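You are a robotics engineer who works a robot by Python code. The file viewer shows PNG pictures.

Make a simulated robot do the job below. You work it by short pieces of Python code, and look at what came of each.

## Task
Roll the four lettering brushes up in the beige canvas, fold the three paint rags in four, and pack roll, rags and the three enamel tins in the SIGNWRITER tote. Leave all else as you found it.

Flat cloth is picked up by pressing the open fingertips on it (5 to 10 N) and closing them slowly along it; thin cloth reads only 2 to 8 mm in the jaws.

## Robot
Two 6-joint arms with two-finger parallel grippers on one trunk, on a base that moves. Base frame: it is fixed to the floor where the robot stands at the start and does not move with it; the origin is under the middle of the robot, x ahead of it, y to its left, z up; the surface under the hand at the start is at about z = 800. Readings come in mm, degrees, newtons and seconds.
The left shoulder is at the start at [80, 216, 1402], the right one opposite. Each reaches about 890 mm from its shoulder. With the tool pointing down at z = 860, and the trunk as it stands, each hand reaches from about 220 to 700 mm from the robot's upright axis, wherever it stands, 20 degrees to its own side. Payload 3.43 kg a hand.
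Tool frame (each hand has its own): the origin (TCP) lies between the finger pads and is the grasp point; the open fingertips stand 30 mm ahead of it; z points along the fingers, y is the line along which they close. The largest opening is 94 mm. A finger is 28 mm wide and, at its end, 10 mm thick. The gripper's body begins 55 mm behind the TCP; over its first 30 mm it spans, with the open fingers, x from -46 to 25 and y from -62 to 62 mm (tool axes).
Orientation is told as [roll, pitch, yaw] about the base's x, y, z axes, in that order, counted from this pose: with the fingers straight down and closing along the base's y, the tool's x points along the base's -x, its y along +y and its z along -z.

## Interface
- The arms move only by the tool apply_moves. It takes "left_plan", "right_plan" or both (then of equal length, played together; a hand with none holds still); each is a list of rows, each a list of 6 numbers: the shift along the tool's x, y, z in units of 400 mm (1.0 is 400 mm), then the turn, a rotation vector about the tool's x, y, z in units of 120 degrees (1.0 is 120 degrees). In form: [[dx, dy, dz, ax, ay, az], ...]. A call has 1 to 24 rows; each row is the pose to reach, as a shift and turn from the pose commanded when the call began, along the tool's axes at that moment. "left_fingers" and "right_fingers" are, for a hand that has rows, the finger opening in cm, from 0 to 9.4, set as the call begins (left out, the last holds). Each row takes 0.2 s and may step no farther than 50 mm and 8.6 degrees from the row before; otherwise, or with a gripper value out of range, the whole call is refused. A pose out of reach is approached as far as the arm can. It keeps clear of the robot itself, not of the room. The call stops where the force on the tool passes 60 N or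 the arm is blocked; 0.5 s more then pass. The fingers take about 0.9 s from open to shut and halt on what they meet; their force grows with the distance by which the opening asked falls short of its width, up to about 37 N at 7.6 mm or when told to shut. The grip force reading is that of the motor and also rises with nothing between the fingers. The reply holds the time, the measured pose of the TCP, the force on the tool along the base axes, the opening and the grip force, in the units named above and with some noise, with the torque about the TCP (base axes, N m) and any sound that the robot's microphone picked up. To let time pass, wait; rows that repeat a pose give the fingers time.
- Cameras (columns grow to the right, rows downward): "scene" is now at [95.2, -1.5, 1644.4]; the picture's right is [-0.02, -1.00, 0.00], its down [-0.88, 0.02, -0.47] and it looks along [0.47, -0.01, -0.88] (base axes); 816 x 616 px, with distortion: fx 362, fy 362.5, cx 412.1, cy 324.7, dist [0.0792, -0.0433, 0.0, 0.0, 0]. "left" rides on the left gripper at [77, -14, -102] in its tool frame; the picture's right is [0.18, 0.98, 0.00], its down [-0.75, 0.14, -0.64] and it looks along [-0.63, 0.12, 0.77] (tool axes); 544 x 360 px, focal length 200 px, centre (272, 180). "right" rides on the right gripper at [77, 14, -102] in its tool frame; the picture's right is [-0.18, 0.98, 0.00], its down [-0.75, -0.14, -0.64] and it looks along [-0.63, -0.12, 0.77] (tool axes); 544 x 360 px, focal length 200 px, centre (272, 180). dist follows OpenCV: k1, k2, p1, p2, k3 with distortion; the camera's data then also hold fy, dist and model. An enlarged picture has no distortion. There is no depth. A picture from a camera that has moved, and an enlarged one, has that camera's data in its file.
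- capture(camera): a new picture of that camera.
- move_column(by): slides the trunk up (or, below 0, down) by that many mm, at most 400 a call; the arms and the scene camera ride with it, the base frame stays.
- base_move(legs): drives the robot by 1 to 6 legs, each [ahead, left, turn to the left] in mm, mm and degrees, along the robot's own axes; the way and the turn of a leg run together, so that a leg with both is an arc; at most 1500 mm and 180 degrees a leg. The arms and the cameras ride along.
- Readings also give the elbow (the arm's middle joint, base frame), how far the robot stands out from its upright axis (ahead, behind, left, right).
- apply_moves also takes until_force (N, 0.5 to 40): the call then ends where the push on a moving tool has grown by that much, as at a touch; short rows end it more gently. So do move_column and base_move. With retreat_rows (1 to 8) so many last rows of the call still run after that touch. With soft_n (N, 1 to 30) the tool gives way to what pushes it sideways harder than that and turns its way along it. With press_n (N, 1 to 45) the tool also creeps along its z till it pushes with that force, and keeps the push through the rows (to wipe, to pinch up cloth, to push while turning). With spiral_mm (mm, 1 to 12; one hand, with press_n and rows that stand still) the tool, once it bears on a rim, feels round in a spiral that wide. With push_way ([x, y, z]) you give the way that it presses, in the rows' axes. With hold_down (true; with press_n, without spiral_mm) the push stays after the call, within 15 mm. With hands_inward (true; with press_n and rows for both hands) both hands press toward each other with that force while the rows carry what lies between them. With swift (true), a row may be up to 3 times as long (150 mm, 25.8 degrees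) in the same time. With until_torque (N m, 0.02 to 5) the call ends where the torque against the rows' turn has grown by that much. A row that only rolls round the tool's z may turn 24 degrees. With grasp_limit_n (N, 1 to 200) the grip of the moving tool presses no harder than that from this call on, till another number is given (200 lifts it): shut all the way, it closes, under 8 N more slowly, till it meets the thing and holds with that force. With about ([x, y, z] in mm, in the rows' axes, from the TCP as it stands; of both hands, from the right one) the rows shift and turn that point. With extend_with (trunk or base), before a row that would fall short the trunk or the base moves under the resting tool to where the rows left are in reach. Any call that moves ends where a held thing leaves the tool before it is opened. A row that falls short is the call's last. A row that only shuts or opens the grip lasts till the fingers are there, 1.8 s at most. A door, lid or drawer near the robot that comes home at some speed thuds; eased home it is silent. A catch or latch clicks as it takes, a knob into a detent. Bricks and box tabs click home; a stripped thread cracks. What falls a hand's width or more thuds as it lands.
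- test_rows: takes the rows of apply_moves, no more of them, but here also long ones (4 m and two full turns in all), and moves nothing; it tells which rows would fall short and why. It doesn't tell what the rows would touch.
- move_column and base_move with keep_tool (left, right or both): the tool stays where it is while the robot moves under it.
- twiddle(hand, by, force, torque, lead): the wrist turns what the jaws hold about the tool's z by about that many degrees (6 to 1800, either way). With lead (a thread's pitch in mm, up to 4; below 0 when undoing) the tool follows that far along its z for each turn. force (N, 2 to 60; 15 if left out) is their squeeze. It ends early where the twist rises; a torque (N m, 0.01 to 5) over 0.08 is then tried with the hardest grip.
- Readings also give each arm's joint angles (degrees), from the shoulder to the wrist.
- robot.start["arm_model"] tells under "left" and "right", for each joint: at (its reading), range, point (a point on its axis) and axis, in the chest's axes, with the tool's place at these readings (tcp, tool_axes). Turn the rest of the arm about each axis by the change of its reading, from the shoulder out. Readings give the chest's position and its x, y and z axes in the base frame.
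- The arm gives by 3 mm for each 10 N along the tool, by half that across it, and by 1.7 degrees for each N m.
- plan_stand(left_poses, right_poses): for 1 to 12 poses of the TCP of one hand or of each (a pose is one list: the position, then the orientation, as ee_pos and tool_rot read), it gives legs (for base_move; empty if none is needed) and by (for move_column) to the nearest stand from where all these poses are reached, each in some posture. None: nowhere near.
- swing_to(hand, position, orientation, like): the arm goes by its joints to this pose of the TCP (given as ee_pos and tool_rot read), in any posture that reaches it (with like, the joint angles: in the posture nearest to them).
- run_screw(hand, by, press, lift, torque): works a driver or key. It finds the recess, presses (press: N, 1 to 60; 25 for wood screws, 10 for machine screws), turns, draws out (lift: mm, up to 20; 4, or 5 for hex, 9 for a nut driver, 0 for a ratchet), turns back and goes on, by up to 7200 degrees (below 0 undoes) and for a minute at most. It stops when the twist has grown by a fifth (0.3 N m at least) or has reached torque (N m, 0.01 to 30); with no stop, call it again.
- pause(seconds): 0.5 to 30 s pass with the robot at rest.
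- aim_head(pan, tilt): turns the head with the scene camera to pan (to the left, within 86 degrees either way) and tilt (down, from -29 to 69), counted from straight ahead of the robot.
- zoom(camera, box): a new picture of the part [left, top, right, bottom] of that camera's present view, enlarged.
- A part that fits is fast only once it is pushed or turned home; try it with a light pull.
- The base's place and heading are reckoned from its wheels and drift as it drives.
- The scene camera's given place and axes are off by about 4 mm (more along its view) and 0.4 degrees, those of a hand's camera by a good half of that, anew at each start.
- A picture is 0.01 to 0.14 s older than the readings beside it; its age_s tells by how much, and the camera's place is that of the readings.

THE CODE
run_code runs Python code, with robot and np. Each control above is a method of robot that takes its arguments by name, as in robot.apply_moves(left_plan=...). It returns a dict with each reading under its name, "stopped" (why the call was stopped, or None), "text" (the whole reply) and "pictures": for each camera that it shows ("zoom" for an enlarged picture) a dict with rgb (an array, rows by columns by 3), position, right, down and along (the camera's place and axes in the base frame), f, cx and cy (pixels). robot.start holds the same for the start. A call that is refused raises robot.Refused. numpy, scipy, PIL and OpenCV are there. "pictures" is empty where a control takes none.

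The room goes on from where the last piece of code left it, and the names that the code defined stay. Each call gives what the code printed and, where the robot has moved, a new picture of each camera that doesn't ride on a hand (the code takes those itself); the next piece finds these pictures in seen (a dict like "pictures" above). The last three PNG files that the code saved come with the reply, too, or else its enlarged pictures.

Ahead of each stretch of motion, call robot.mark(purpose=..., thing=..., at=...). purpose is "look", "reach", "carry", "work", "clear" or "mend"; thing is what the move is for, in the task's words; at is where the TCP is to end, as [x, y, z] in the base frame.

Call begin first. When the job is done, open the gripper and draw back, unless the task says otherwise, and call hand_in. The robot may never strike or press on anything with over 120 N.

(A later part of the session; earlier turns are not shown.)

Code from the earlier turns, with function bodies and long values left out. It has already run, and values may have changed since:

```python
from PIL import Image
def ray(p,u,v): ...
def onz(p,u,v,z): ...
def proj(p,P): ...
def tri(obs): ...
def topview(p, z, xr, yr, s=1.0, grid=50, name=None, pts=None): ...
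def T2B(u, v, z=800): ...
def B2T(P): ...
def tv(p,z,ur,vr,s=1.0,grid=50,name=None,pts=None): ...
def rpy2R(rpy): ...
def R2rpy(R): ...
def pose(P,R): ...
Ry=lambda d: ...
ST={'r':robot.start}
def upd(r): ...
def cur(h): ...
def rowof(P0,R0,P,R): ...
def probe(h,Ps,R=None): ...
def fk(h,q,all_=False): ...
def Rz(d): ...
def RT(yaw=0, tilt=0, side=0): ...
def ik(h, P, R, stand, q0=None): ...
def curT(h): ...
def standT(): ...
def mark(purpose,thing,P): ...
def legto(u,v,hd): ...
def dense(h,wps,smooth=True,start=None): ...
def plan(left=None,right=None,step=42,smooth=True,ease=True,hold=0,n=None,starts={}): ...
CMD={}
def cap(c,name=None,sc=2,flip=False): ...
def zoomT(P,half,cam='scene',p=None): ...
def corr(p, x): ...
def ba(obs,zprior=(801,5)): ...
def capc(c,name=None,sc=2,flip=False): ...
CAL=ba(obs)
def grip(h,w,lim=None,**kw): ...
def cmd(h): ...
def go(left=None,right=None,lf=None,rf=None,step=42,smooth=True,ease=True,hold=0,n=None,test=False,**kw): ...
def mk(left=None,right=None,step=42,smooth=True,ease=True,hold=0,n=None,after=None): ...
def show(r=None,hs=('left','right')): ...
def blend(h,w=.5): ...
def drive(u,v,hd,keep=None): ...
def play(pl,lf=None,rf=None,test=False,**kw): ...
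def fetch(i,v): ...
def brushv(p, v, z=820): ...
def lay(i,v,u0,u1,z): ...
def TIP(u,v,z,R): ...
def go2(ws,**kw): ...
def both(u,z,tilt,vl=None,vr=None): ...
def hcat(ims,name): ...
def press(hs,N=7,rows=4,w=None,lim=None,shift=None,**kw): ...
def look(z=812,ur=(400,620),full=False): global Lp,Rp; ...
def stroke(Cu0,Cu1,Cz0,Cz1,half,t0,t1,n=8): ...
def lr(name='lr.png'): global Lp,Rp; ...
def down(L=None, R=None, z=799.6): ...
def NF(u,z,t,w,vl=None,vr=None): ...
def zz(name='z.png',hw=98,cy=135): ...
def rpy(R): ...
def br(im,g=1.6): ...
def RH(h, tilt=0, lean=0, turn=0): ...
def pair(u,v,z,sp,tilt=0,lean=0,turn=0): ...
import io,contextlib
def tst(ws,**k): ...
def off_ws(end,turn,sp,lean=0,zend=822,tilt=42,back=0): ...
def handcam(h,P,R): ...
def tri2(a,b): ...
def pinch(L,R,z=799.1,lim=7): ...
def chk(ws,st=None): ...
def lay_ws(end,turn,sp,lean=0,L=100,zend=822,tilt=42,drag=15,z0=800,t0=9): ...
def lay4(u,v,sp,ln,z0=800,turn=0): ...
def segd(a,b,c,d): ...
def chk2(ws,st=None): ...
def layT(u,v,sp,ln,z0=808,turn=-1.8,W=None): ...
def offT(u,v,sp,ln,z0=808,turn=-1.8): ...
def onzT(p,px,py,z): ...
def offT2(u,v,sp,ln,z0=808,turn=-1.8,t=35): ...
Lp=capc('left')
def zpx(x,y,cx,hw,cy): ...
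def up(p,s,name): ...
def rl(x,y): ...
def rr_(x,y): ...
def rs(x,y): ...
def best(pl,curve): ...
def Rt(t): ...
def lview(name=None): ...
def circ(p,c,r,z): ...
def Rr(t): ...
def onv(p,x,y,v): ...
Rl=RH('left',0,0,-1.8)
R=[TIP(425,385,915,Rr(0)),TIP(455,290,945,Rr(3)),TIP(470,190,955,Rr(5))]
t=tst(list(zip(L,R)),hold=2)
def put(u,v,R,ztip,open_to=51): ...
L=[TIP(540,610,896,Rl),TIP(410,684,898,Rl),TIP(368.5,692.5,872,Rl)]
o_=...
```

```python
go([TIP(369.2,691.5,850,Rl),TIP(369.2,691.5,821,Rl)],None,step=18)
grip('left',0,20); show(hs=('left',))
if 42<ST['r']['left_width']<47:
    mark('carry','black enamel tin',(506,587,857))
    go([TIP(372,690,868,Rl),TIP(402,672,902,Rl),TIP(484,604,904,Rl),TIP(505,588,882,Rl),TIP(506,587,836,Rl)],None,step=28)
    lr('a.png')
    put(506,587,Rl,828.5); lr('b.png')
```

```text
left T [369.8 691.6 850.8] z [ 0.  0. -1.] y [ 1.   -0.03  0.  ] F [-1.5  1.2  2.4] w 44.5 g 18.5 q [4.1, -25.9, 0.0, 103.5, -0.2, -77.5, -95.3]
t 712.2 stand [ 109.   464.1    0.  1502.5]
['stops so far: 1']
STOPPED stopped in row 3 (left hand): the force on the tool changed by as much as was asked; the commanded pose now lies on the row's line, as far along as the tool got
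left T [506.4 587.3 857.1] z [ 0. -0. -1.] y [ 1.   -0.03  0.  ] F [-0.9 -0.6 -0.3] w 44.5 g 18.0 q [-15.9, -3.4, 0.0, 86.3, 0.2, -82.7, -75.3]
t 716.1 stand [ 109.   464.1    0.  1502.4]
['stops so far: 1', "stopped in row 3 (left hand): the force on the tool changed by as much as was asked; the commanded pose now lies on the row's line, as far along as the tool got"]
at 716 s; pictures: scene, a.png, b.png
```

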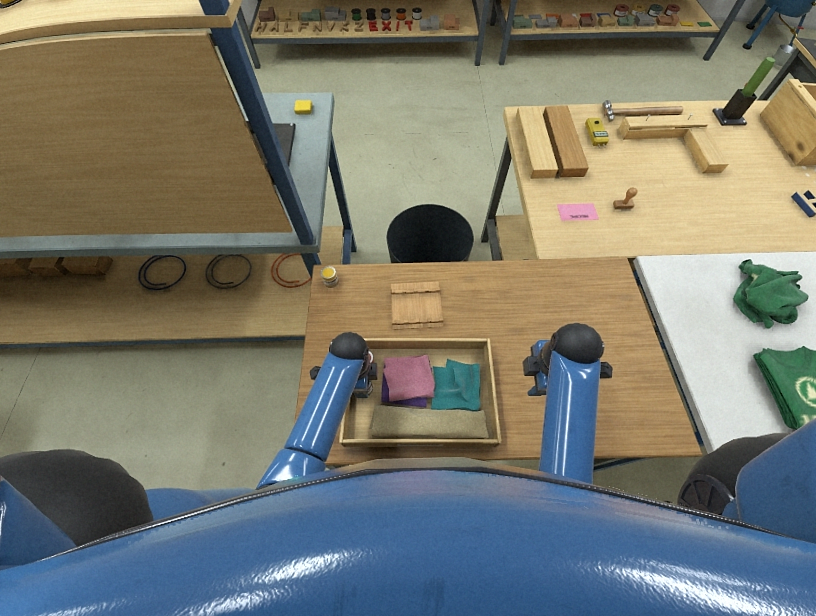

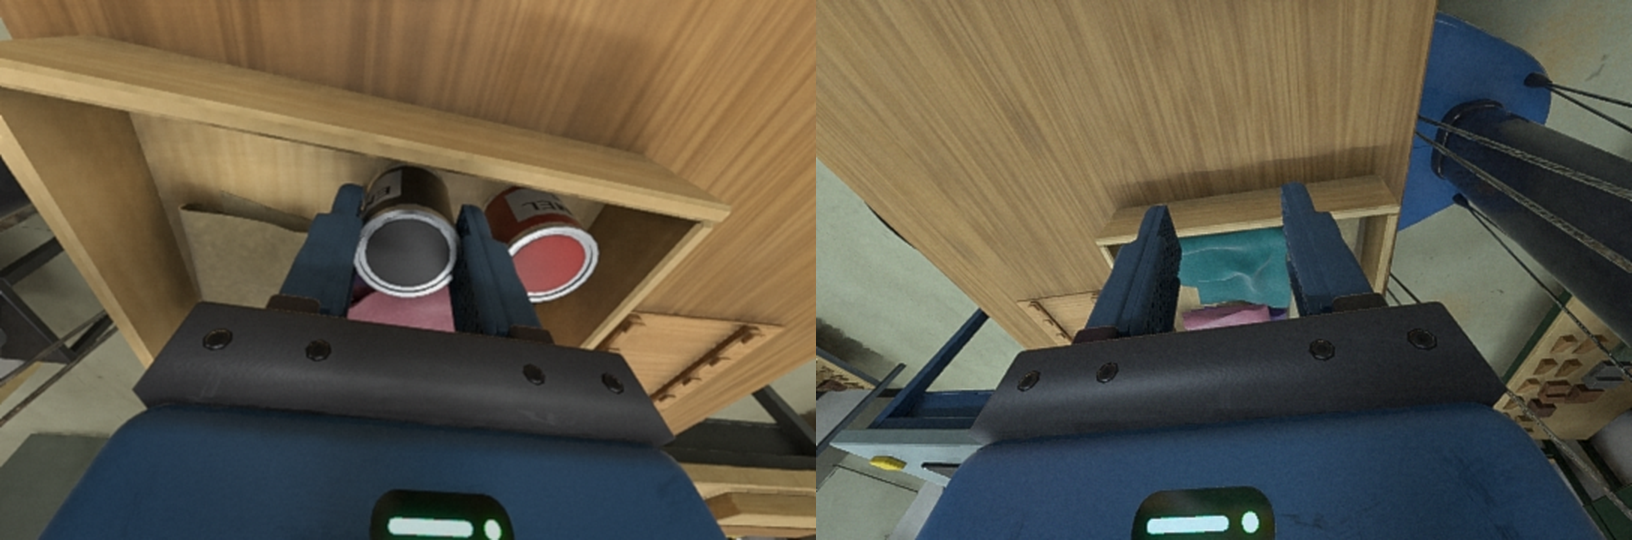

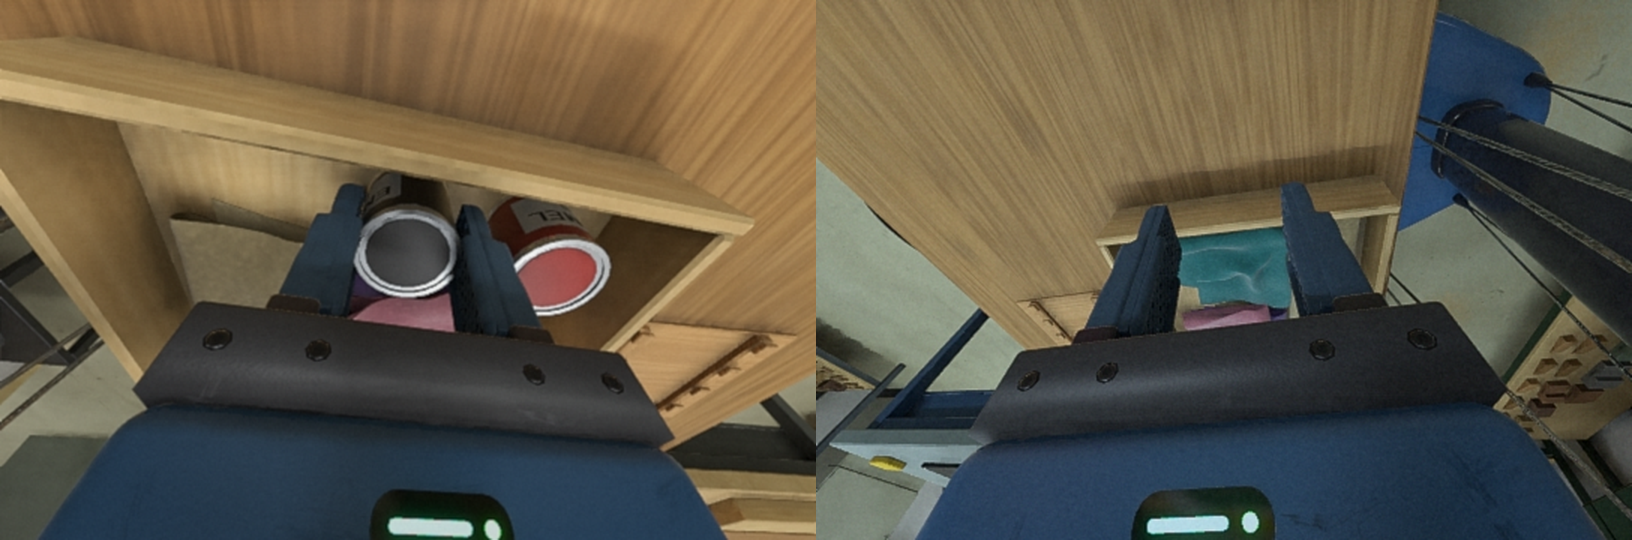

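```python
st=(184,420,0,1424)
Ry=RT(0,18)
Rp_=Rz(88.2)@Ry
for P,R_ in [((800,701,895),Ry),((859,701,821),Ry),((850,701,865),Ry),((640,690,905),Rz(45)@Ry),((460,620,905),Rp_),((438,595,828),Rp_)]:
    q,e=ik('left',*TIP(*P,R_),st); print(P,q,e)
print(ik('left',*TIP(725,735,975,Ry),standT()))
zy=corr(zoomT((900,700,880),60),CAL['scene']); Image.fromarray(zy['rgb']).resize((1224,918),Image.LANCZOS).save('a.png')
```

```text
(800, 701, 895) [  8.  18.   0.  83.   2. -84.  -8.] 0.0
(859, 701, 821) [  7.  31.   0.  49.   2. -63.  -8.] 0.0
(850, 701, 865) [  7.  27.   0.  64.   2. -73.  -8.] 0.0
(640, 690, 905) [  1.  -4.   0. 113. -13. -96.  42.] 0.0
(460, 620, 905) [ -24.  -22.    0.  128.  -18. -112.  107.] 0.0
(438, 595, 828) [ -33.  -24.    0.  116.  -16. -101.  120.] 0.0
(array([  7.,  18.,   0.,  84.,   2., -84.,  -7.]), 0.0)
at 716 s; pictures: a.png
```

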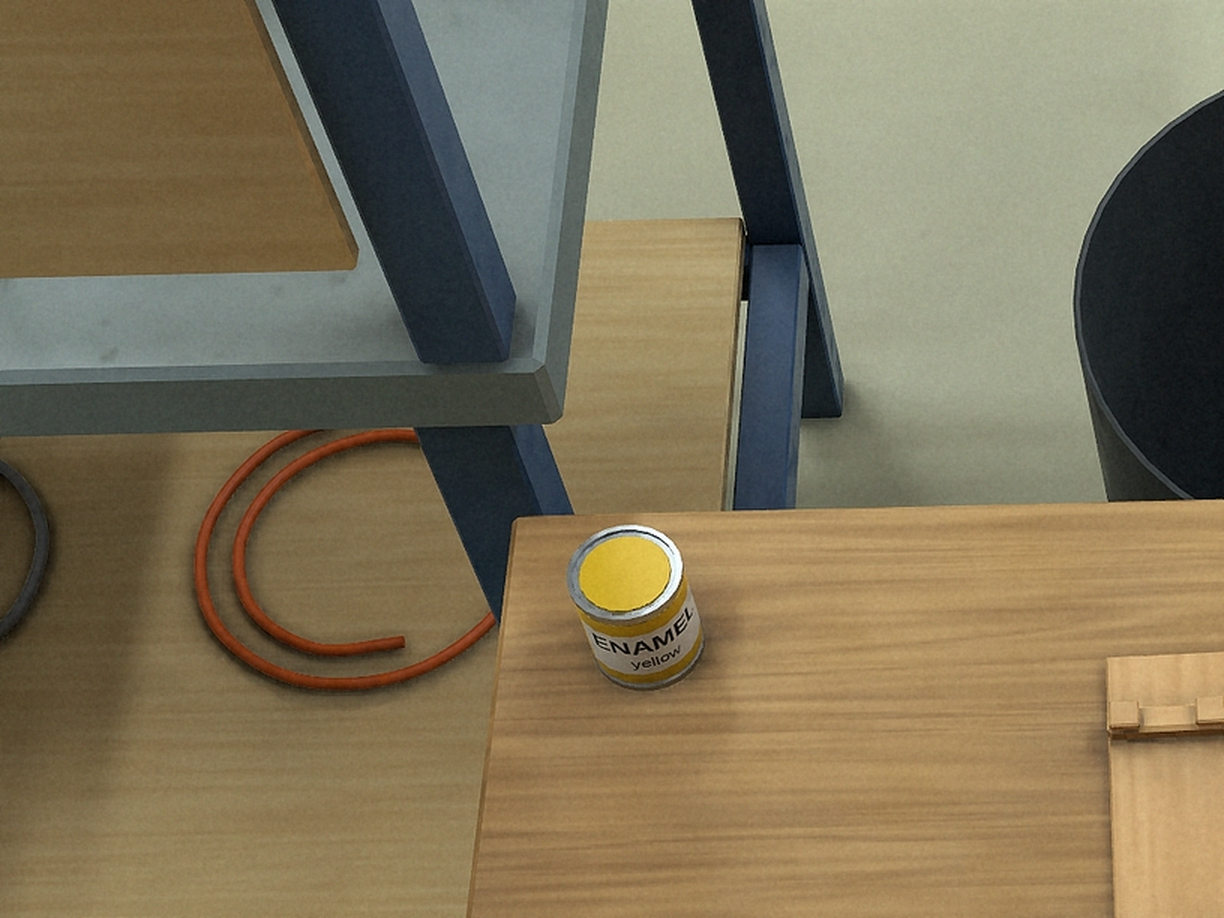

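```python
Ry=RT(0,16); Rp_=Rz(88.2)@Ry
mark('clear','black enamel tin',(506,587,905))
grip('left',52,200); CMD['left']=None
go([TIP(506,587,876,Rl)],None,step=20,ease=False)
mark('reach','yellow enamel tin',(851,701,850))
L=[TIP(540,610,915,RT(-75,3)),TIP(640,690,950,RT(-35,10)),TIP(745,745,962,Ry)]
with contextlib.redirect_stdout(io.StringIO()): o_=go(L,None,hold=2,test=True)
print(o_['text'][:300])
if o_['text'].startswith('every'):
    go(L,None,lf=66)
    drive(184,420,0)
    r=upd(robot.move_column(by=-78)); CMD.clear(); show()
    lr('b.png'); tv(Lp,854,(800,920),(640,760),6,10,'a.png')
```

```text
every row is in reach
left T [811.1 701.4 913.2] z [ 0.27  0.   -0.96] y [-0.  1.  0.] F [-0.4  0.7  0.4] w 66.5 g 0.1 q [8.0, 22.5, 0.0, 75.4, 2.1, -82.1, -7.6]
right T [542.2 145.5 907.5] z [ 0.09  0.   -1.  ] y [-1.    0.03 -0.09] F [-1.1 -1.4 -0.7] w 51.8 g 0.0 q [12.4, -13.9, 0.0, 119.2, 1.2, -100.3, -100.7]
t 724.4 stand [ 1.8480e+02  4.1860e+02 -1.0000e-01  1.4244e+03]
['stops so far: 1']
at 724 s; pictures: scene, b.png, a.png
```

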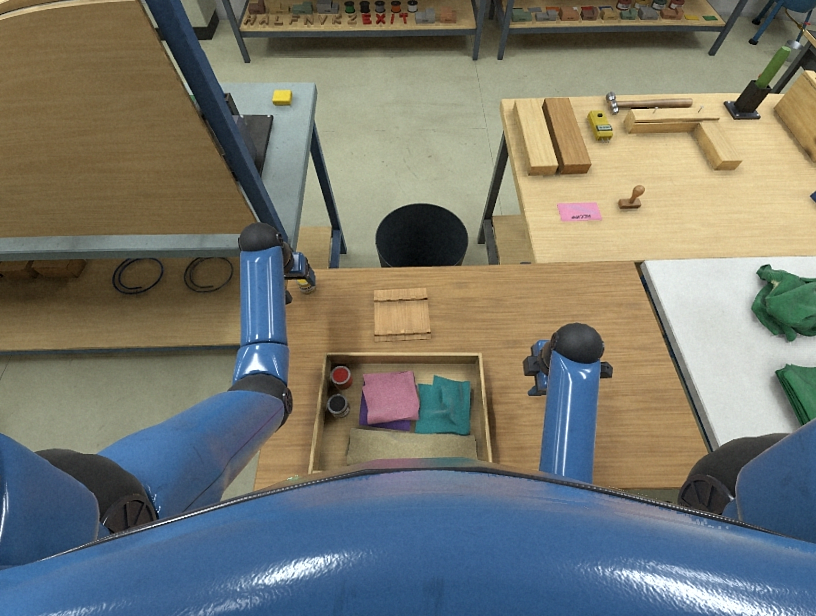

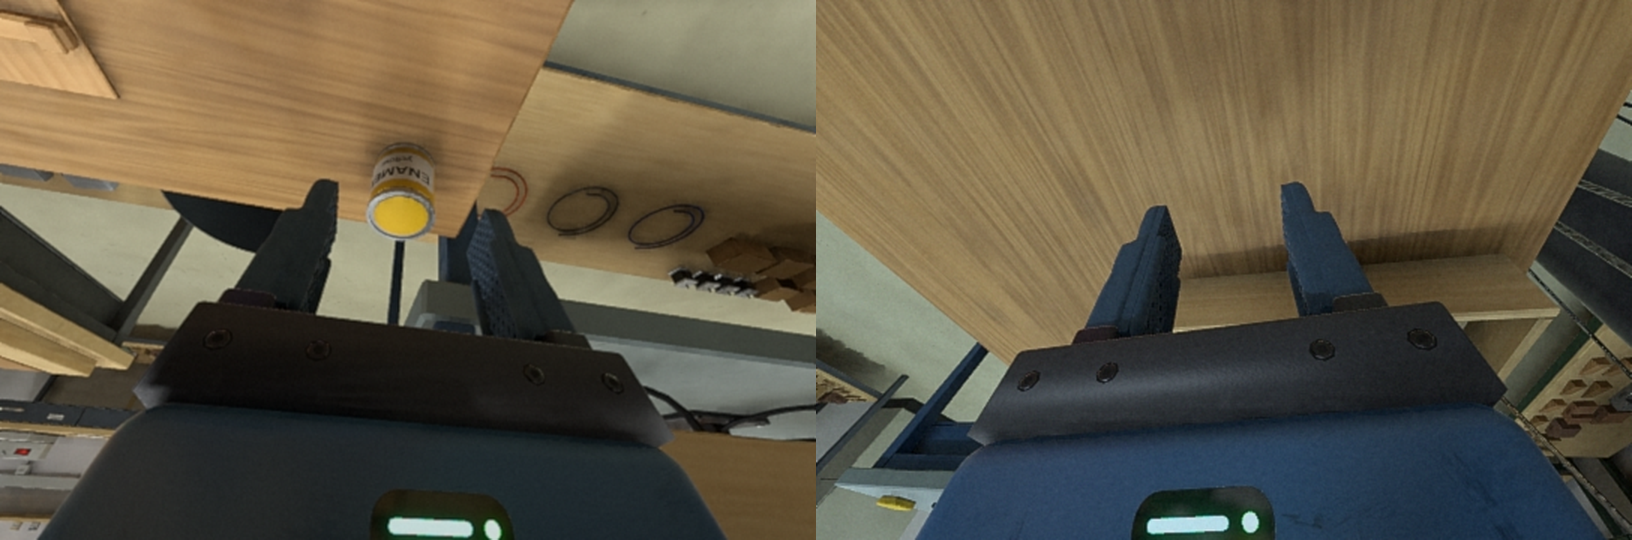

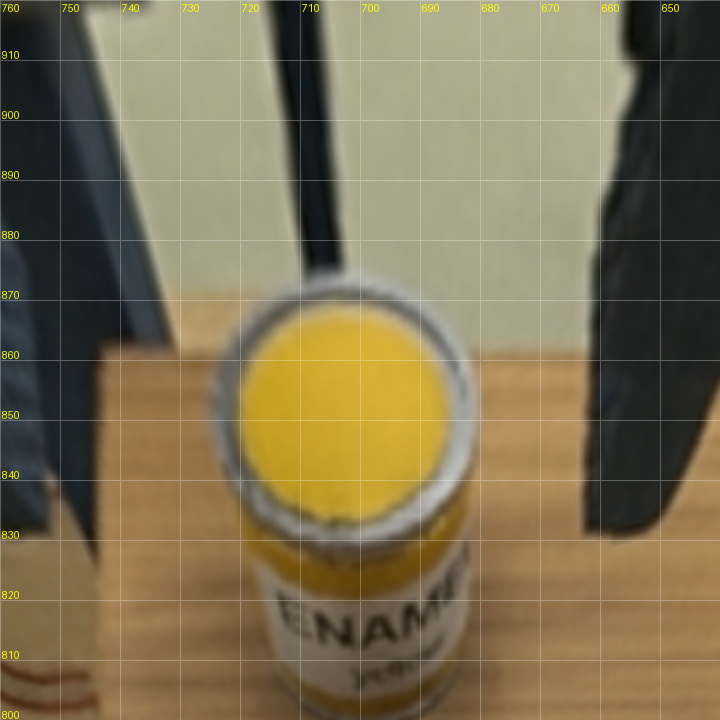

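```python
go([TIP(846,702.3,862,Ry),TIP(860,702.5,821,Ry)],None,step=18)
grip('left',0,20); show(hs=('left',)); lr('b.png')
zt_=corr(zoomT((470,560,830),55),CAL['scene']); hcat([tv(zt_,857,(350,640),(520,650),2.8,10),tv(zt_,812,(350,640),(520,650),2.8,10)],'a.png')
zz('z.png',70,130)
```

```text
left T [852.  702.1 849.4] z [ 0.27  0.   -0.96] y [-0.  1. -0.] F [-1.3  1.4  1.5] w 44.9 g 12.4 q [7.5, 32.7, 0.0, 47.0, 2.1, -64.0, -7.8]
t 727.1 stand [ 1.8480e+02  4.1860e+02 -1.0000e-01  1.4244e+03]
['stops so far: 1']
at 727 s; pictures: scene, b.png, a.png, z.png
```

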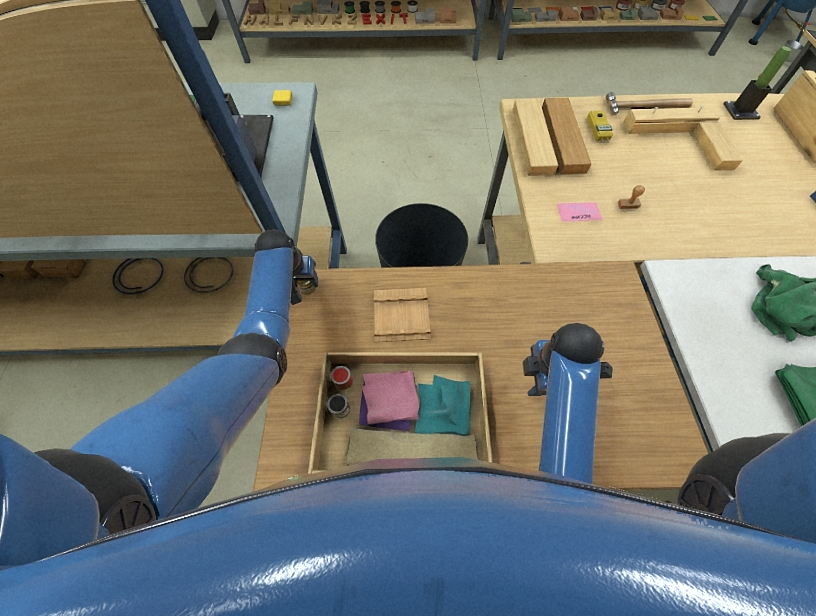

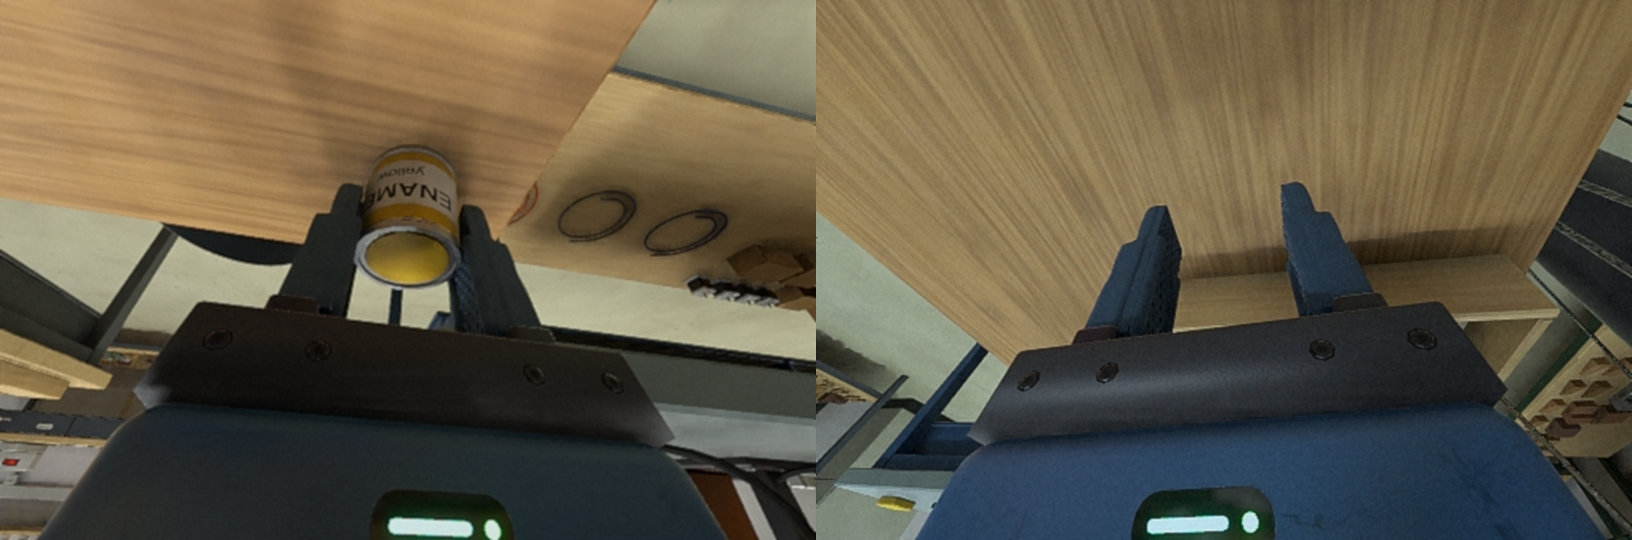

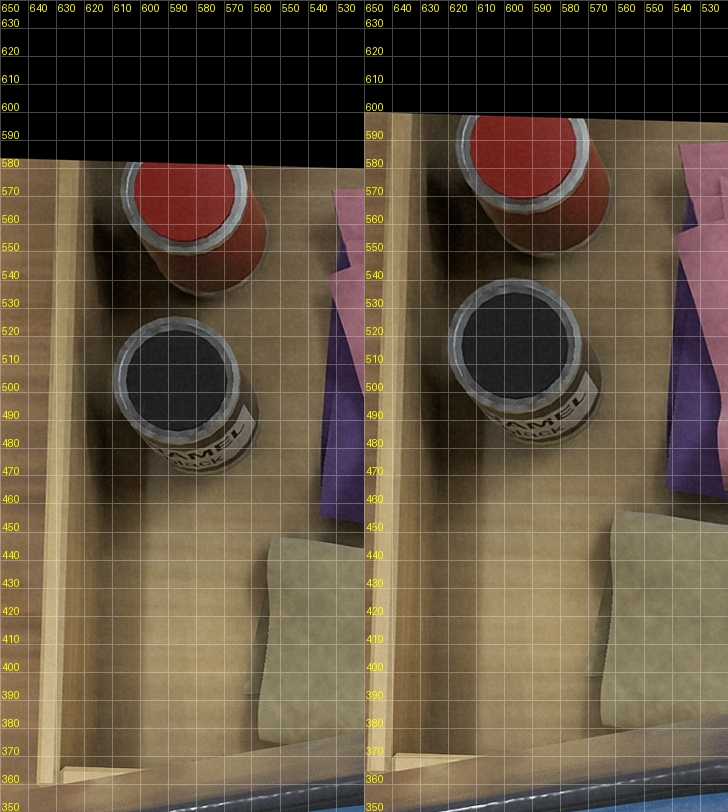

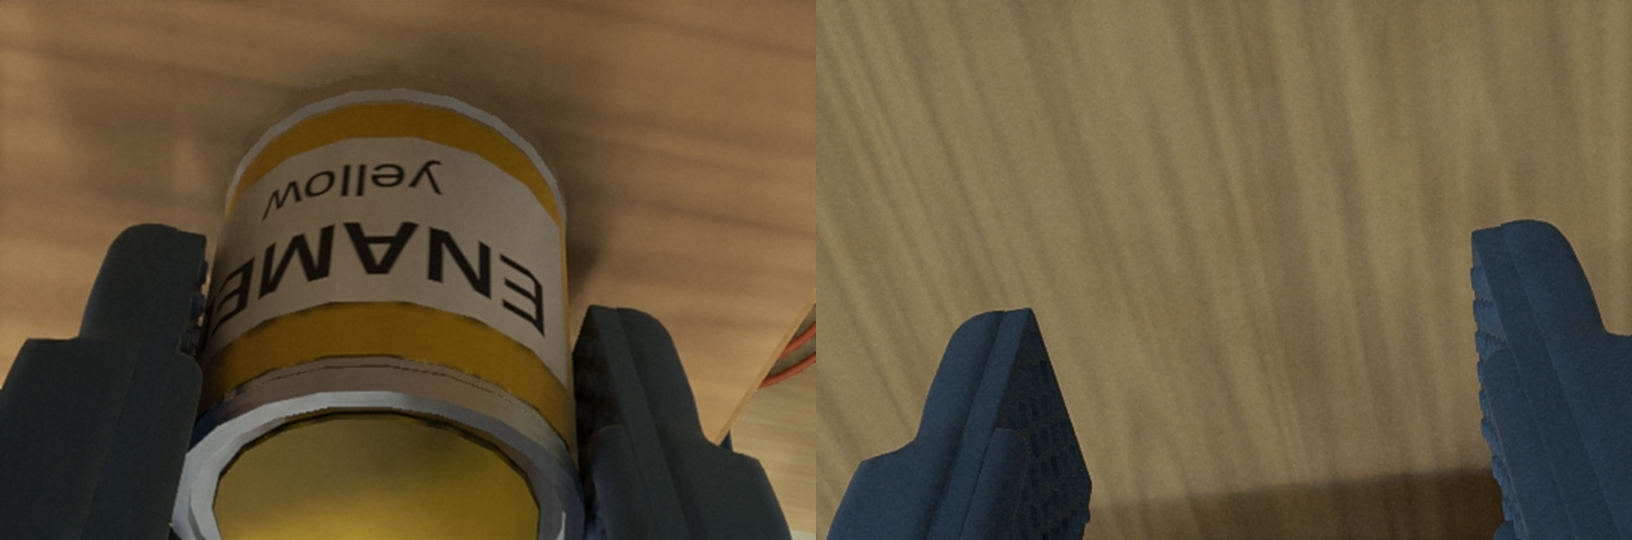

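```python
Lp=capc('left')
b=B2T(onz(Lp,*zpx(395,87,277,70,130),800.5)); print('near edge of base',b.round(1))
P,R_=curT('left'); tip=P+R_[:,2]*30; off=tip[0]-(b[0]+22.5); print('tip ahead of axis',off)
U,Vv=436.5,594.5+off
L=[TIP(852,702,850,Ry),TIP(790,700,896,Rz(8)@Ry),TIP(630,675,906,Rz(48)@Ry),TIP(480,620,904,Rz(82)@Ry),TIP(U+1,Vv+1,884,Rp_),TIP(U,Vv,845,Rp_)]
with contextlib.redirect_stdout(io.StringIO()): o_=go(L+[TIP(U,Vv,826,Rp_)],None,hold=2,test=True)
print(o_['text'][:300])
if o_['text'].startswith('every') and 0<off<9:
    mark('carry','yellow enamel tin',TIP(U,Vv,827,Rp_)[0])
    go(L,None,step=32,lf=0,grasp_limit_n=20); show(hs=('left',)); lr('b.png'); zz('z.png',110,130)
```

```text
near edge of base [834.1 699.5 800.5]
tip ahead of axis 3.6753218347529355
every row is in reach
left T [434.9 591.3 872.8] z [ 0.01  0.28 -0.96] y [-1.    0.03 -0.01] F [-0.1  0.3 -0.5] w 44.5 g 17.7 q [-30.9, -26.2, 0.0, 120.5, -14.4, -101.7, 117.2]
t 731.5 stand [ 1.8490e+02  4.1860e+02 -1.0000e-01  1.4244e+03]
['stops so far: 1']
at 732 s; pictures: scene, b.png, z.png
```

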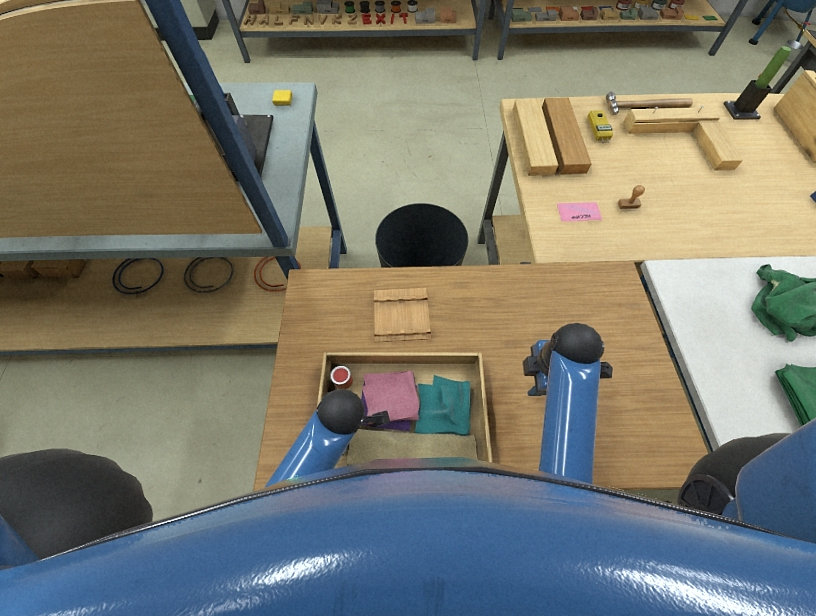

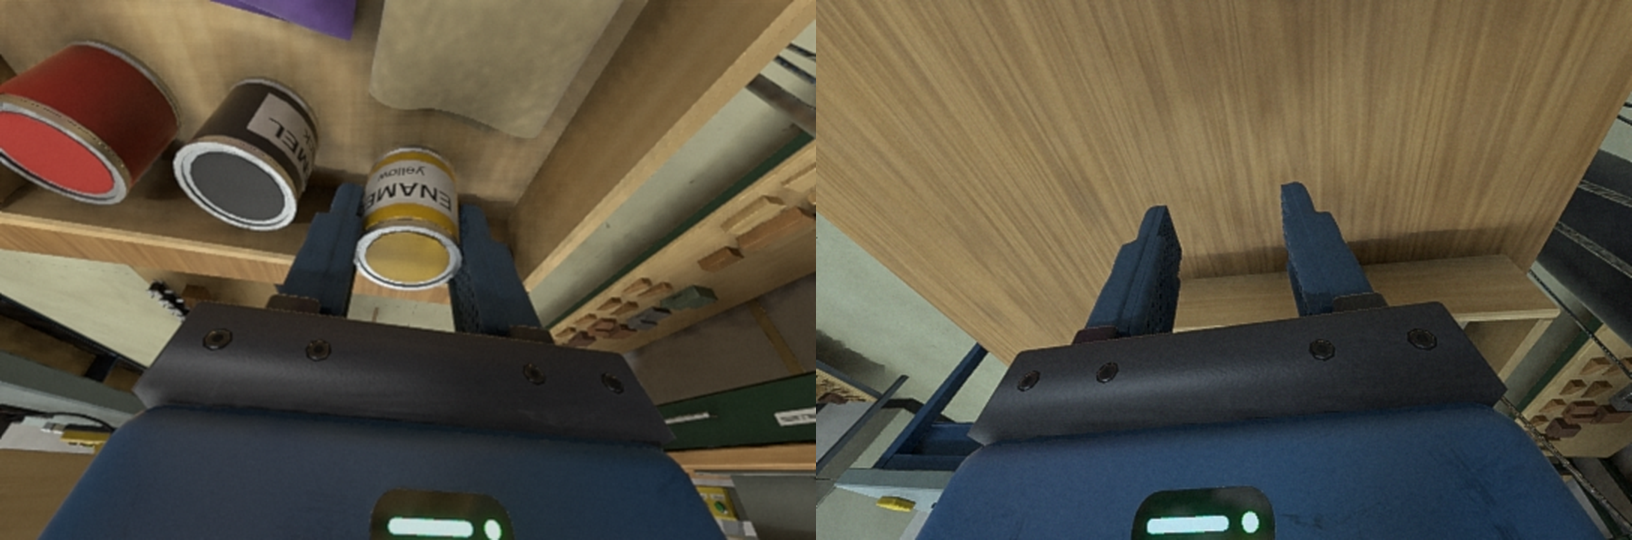

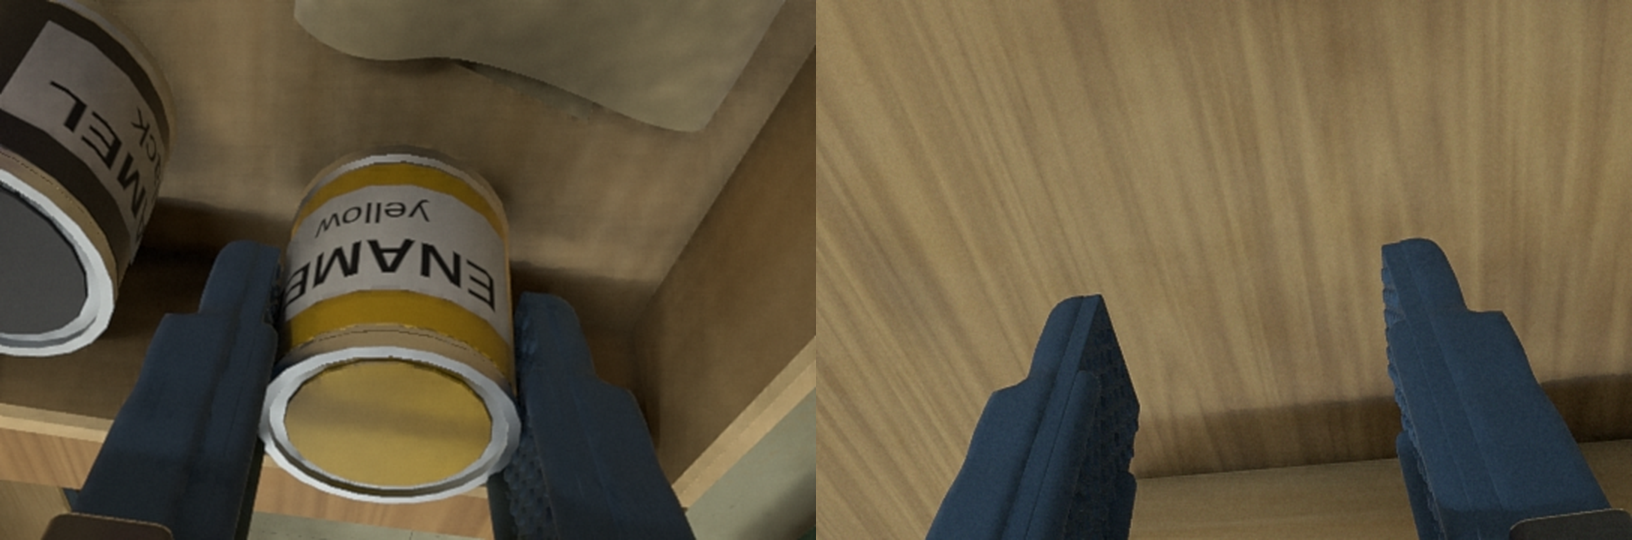

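```python
go([TIP(U,Vv-1,834,Rp_)],None,step=11,ease=False)
put(U,Vv-1,Rp_,828)
P,R_=curT('left')
if P[2]<858:
    mark('clear','yellow enamel tin',(505,700,985))
    grip('left',53,200); CMD['left']=None
    go([TIP(U,Vv-6,876,Rp_)],None,step=18,ease=False)
    L=[TIP(470,625,918,Rz(75)@RT(0,14)),TIP(560,725,950,Rz(40)@RT(0,14))]
    R=[TIP(546,135,915,Rr(8)),TIP(550,115,950,Rr(13))]
    t=tst(list(zip(L,R)),hold=2); print(t)
    if t.startswith('every'): go(L,R,lf=70,rf=70)
    show()
    zt_=corr(zoomT((490,440,830),85),CAL['scene']); Image.fromarray(zt_['rgb']).resize((1428,1071),Image.LANCZOS).save('a.png'); lr('b.png')
```

```text
STOPPED stopped in row 3 (left hand): the force on the tool changed by as much as was asked; the commanded pose now lies on the row's line, as far along as the tool got
left T [435.8 588.8 855.6] z [ 0.    0.28 -0.96] y [-1.    0.03  0.01] F [-0.4 -0.1  0.7] w 44.5 g 18.1 q [-31.1, -25.4, 0.0, 117.0, -14.0, -99.5, 118.0]
t 733.5 stand [ 1.8480e+02  4.1860e+02 -1.0000e-01  1.4244e+03]
['stops so far: 1', "stopped in row 3 (left hand): the force on the tool changed by as much as was asked; the commanded pose now lies on the row's line, as far along as the tool got"]
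every row is in reach
left T [554.3 721.8 979.3] z [ 0.18  0.15 -0.97] y [-0.65  0.76 -0.  ] F [-1.8 -0.1  0.6] w 69.6 g 0.0 q [12.9, -12.5, 0.0, 130.4, -6.5, -105.3, 25.1]
right T [543.3 114.9 979.4] z [ 0.22 -0.01 -0.98] y [-0.97  0.03 -0.22] F [-0.7 -0.4 -0.8] w 69.8 g 0.1 q [20.2, -13.7, 0.0, 131.6, 4.2, -105.7, -107.0]
t 737.3 stand [ 1.8480e+02  4.1870e+02 -1.0000e-01  1.4244e+03]
['stops so far: 1']
at 737 s; pictures: scene, a.png, b.png
```

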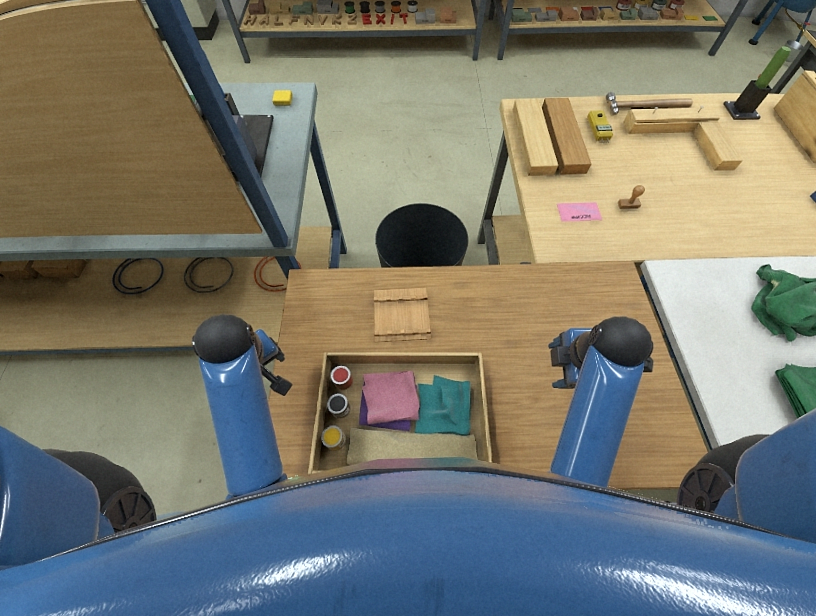

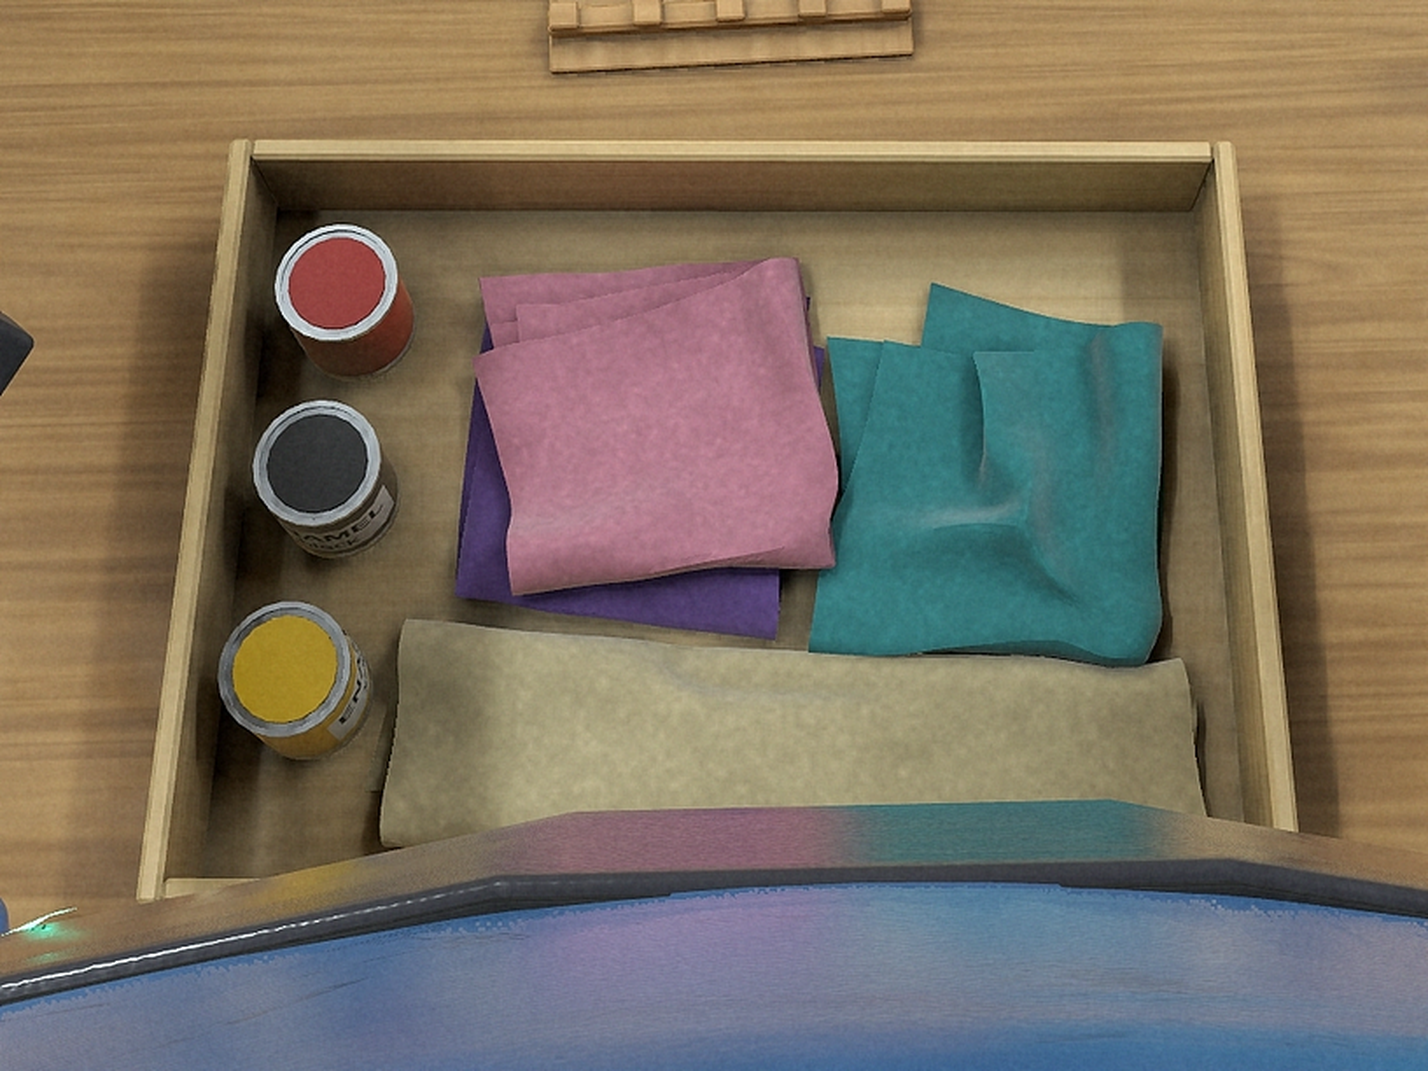

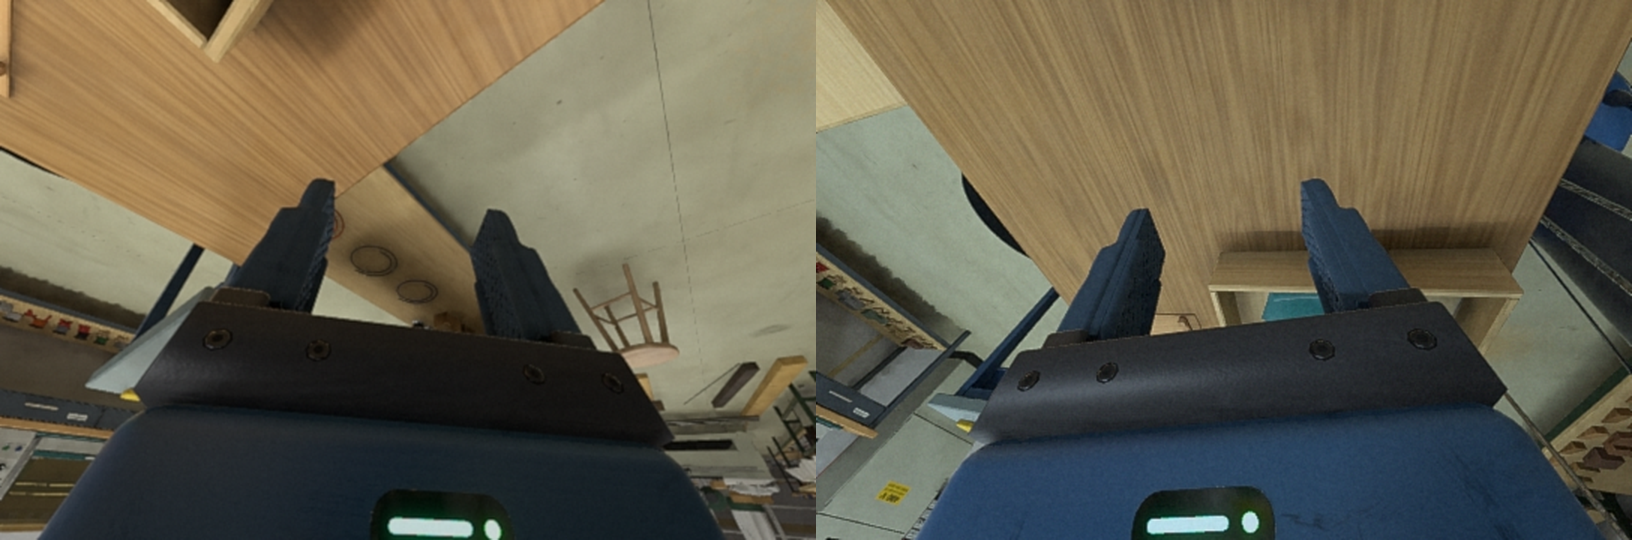

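Request:
hand_in()

```text
Handed in.
```

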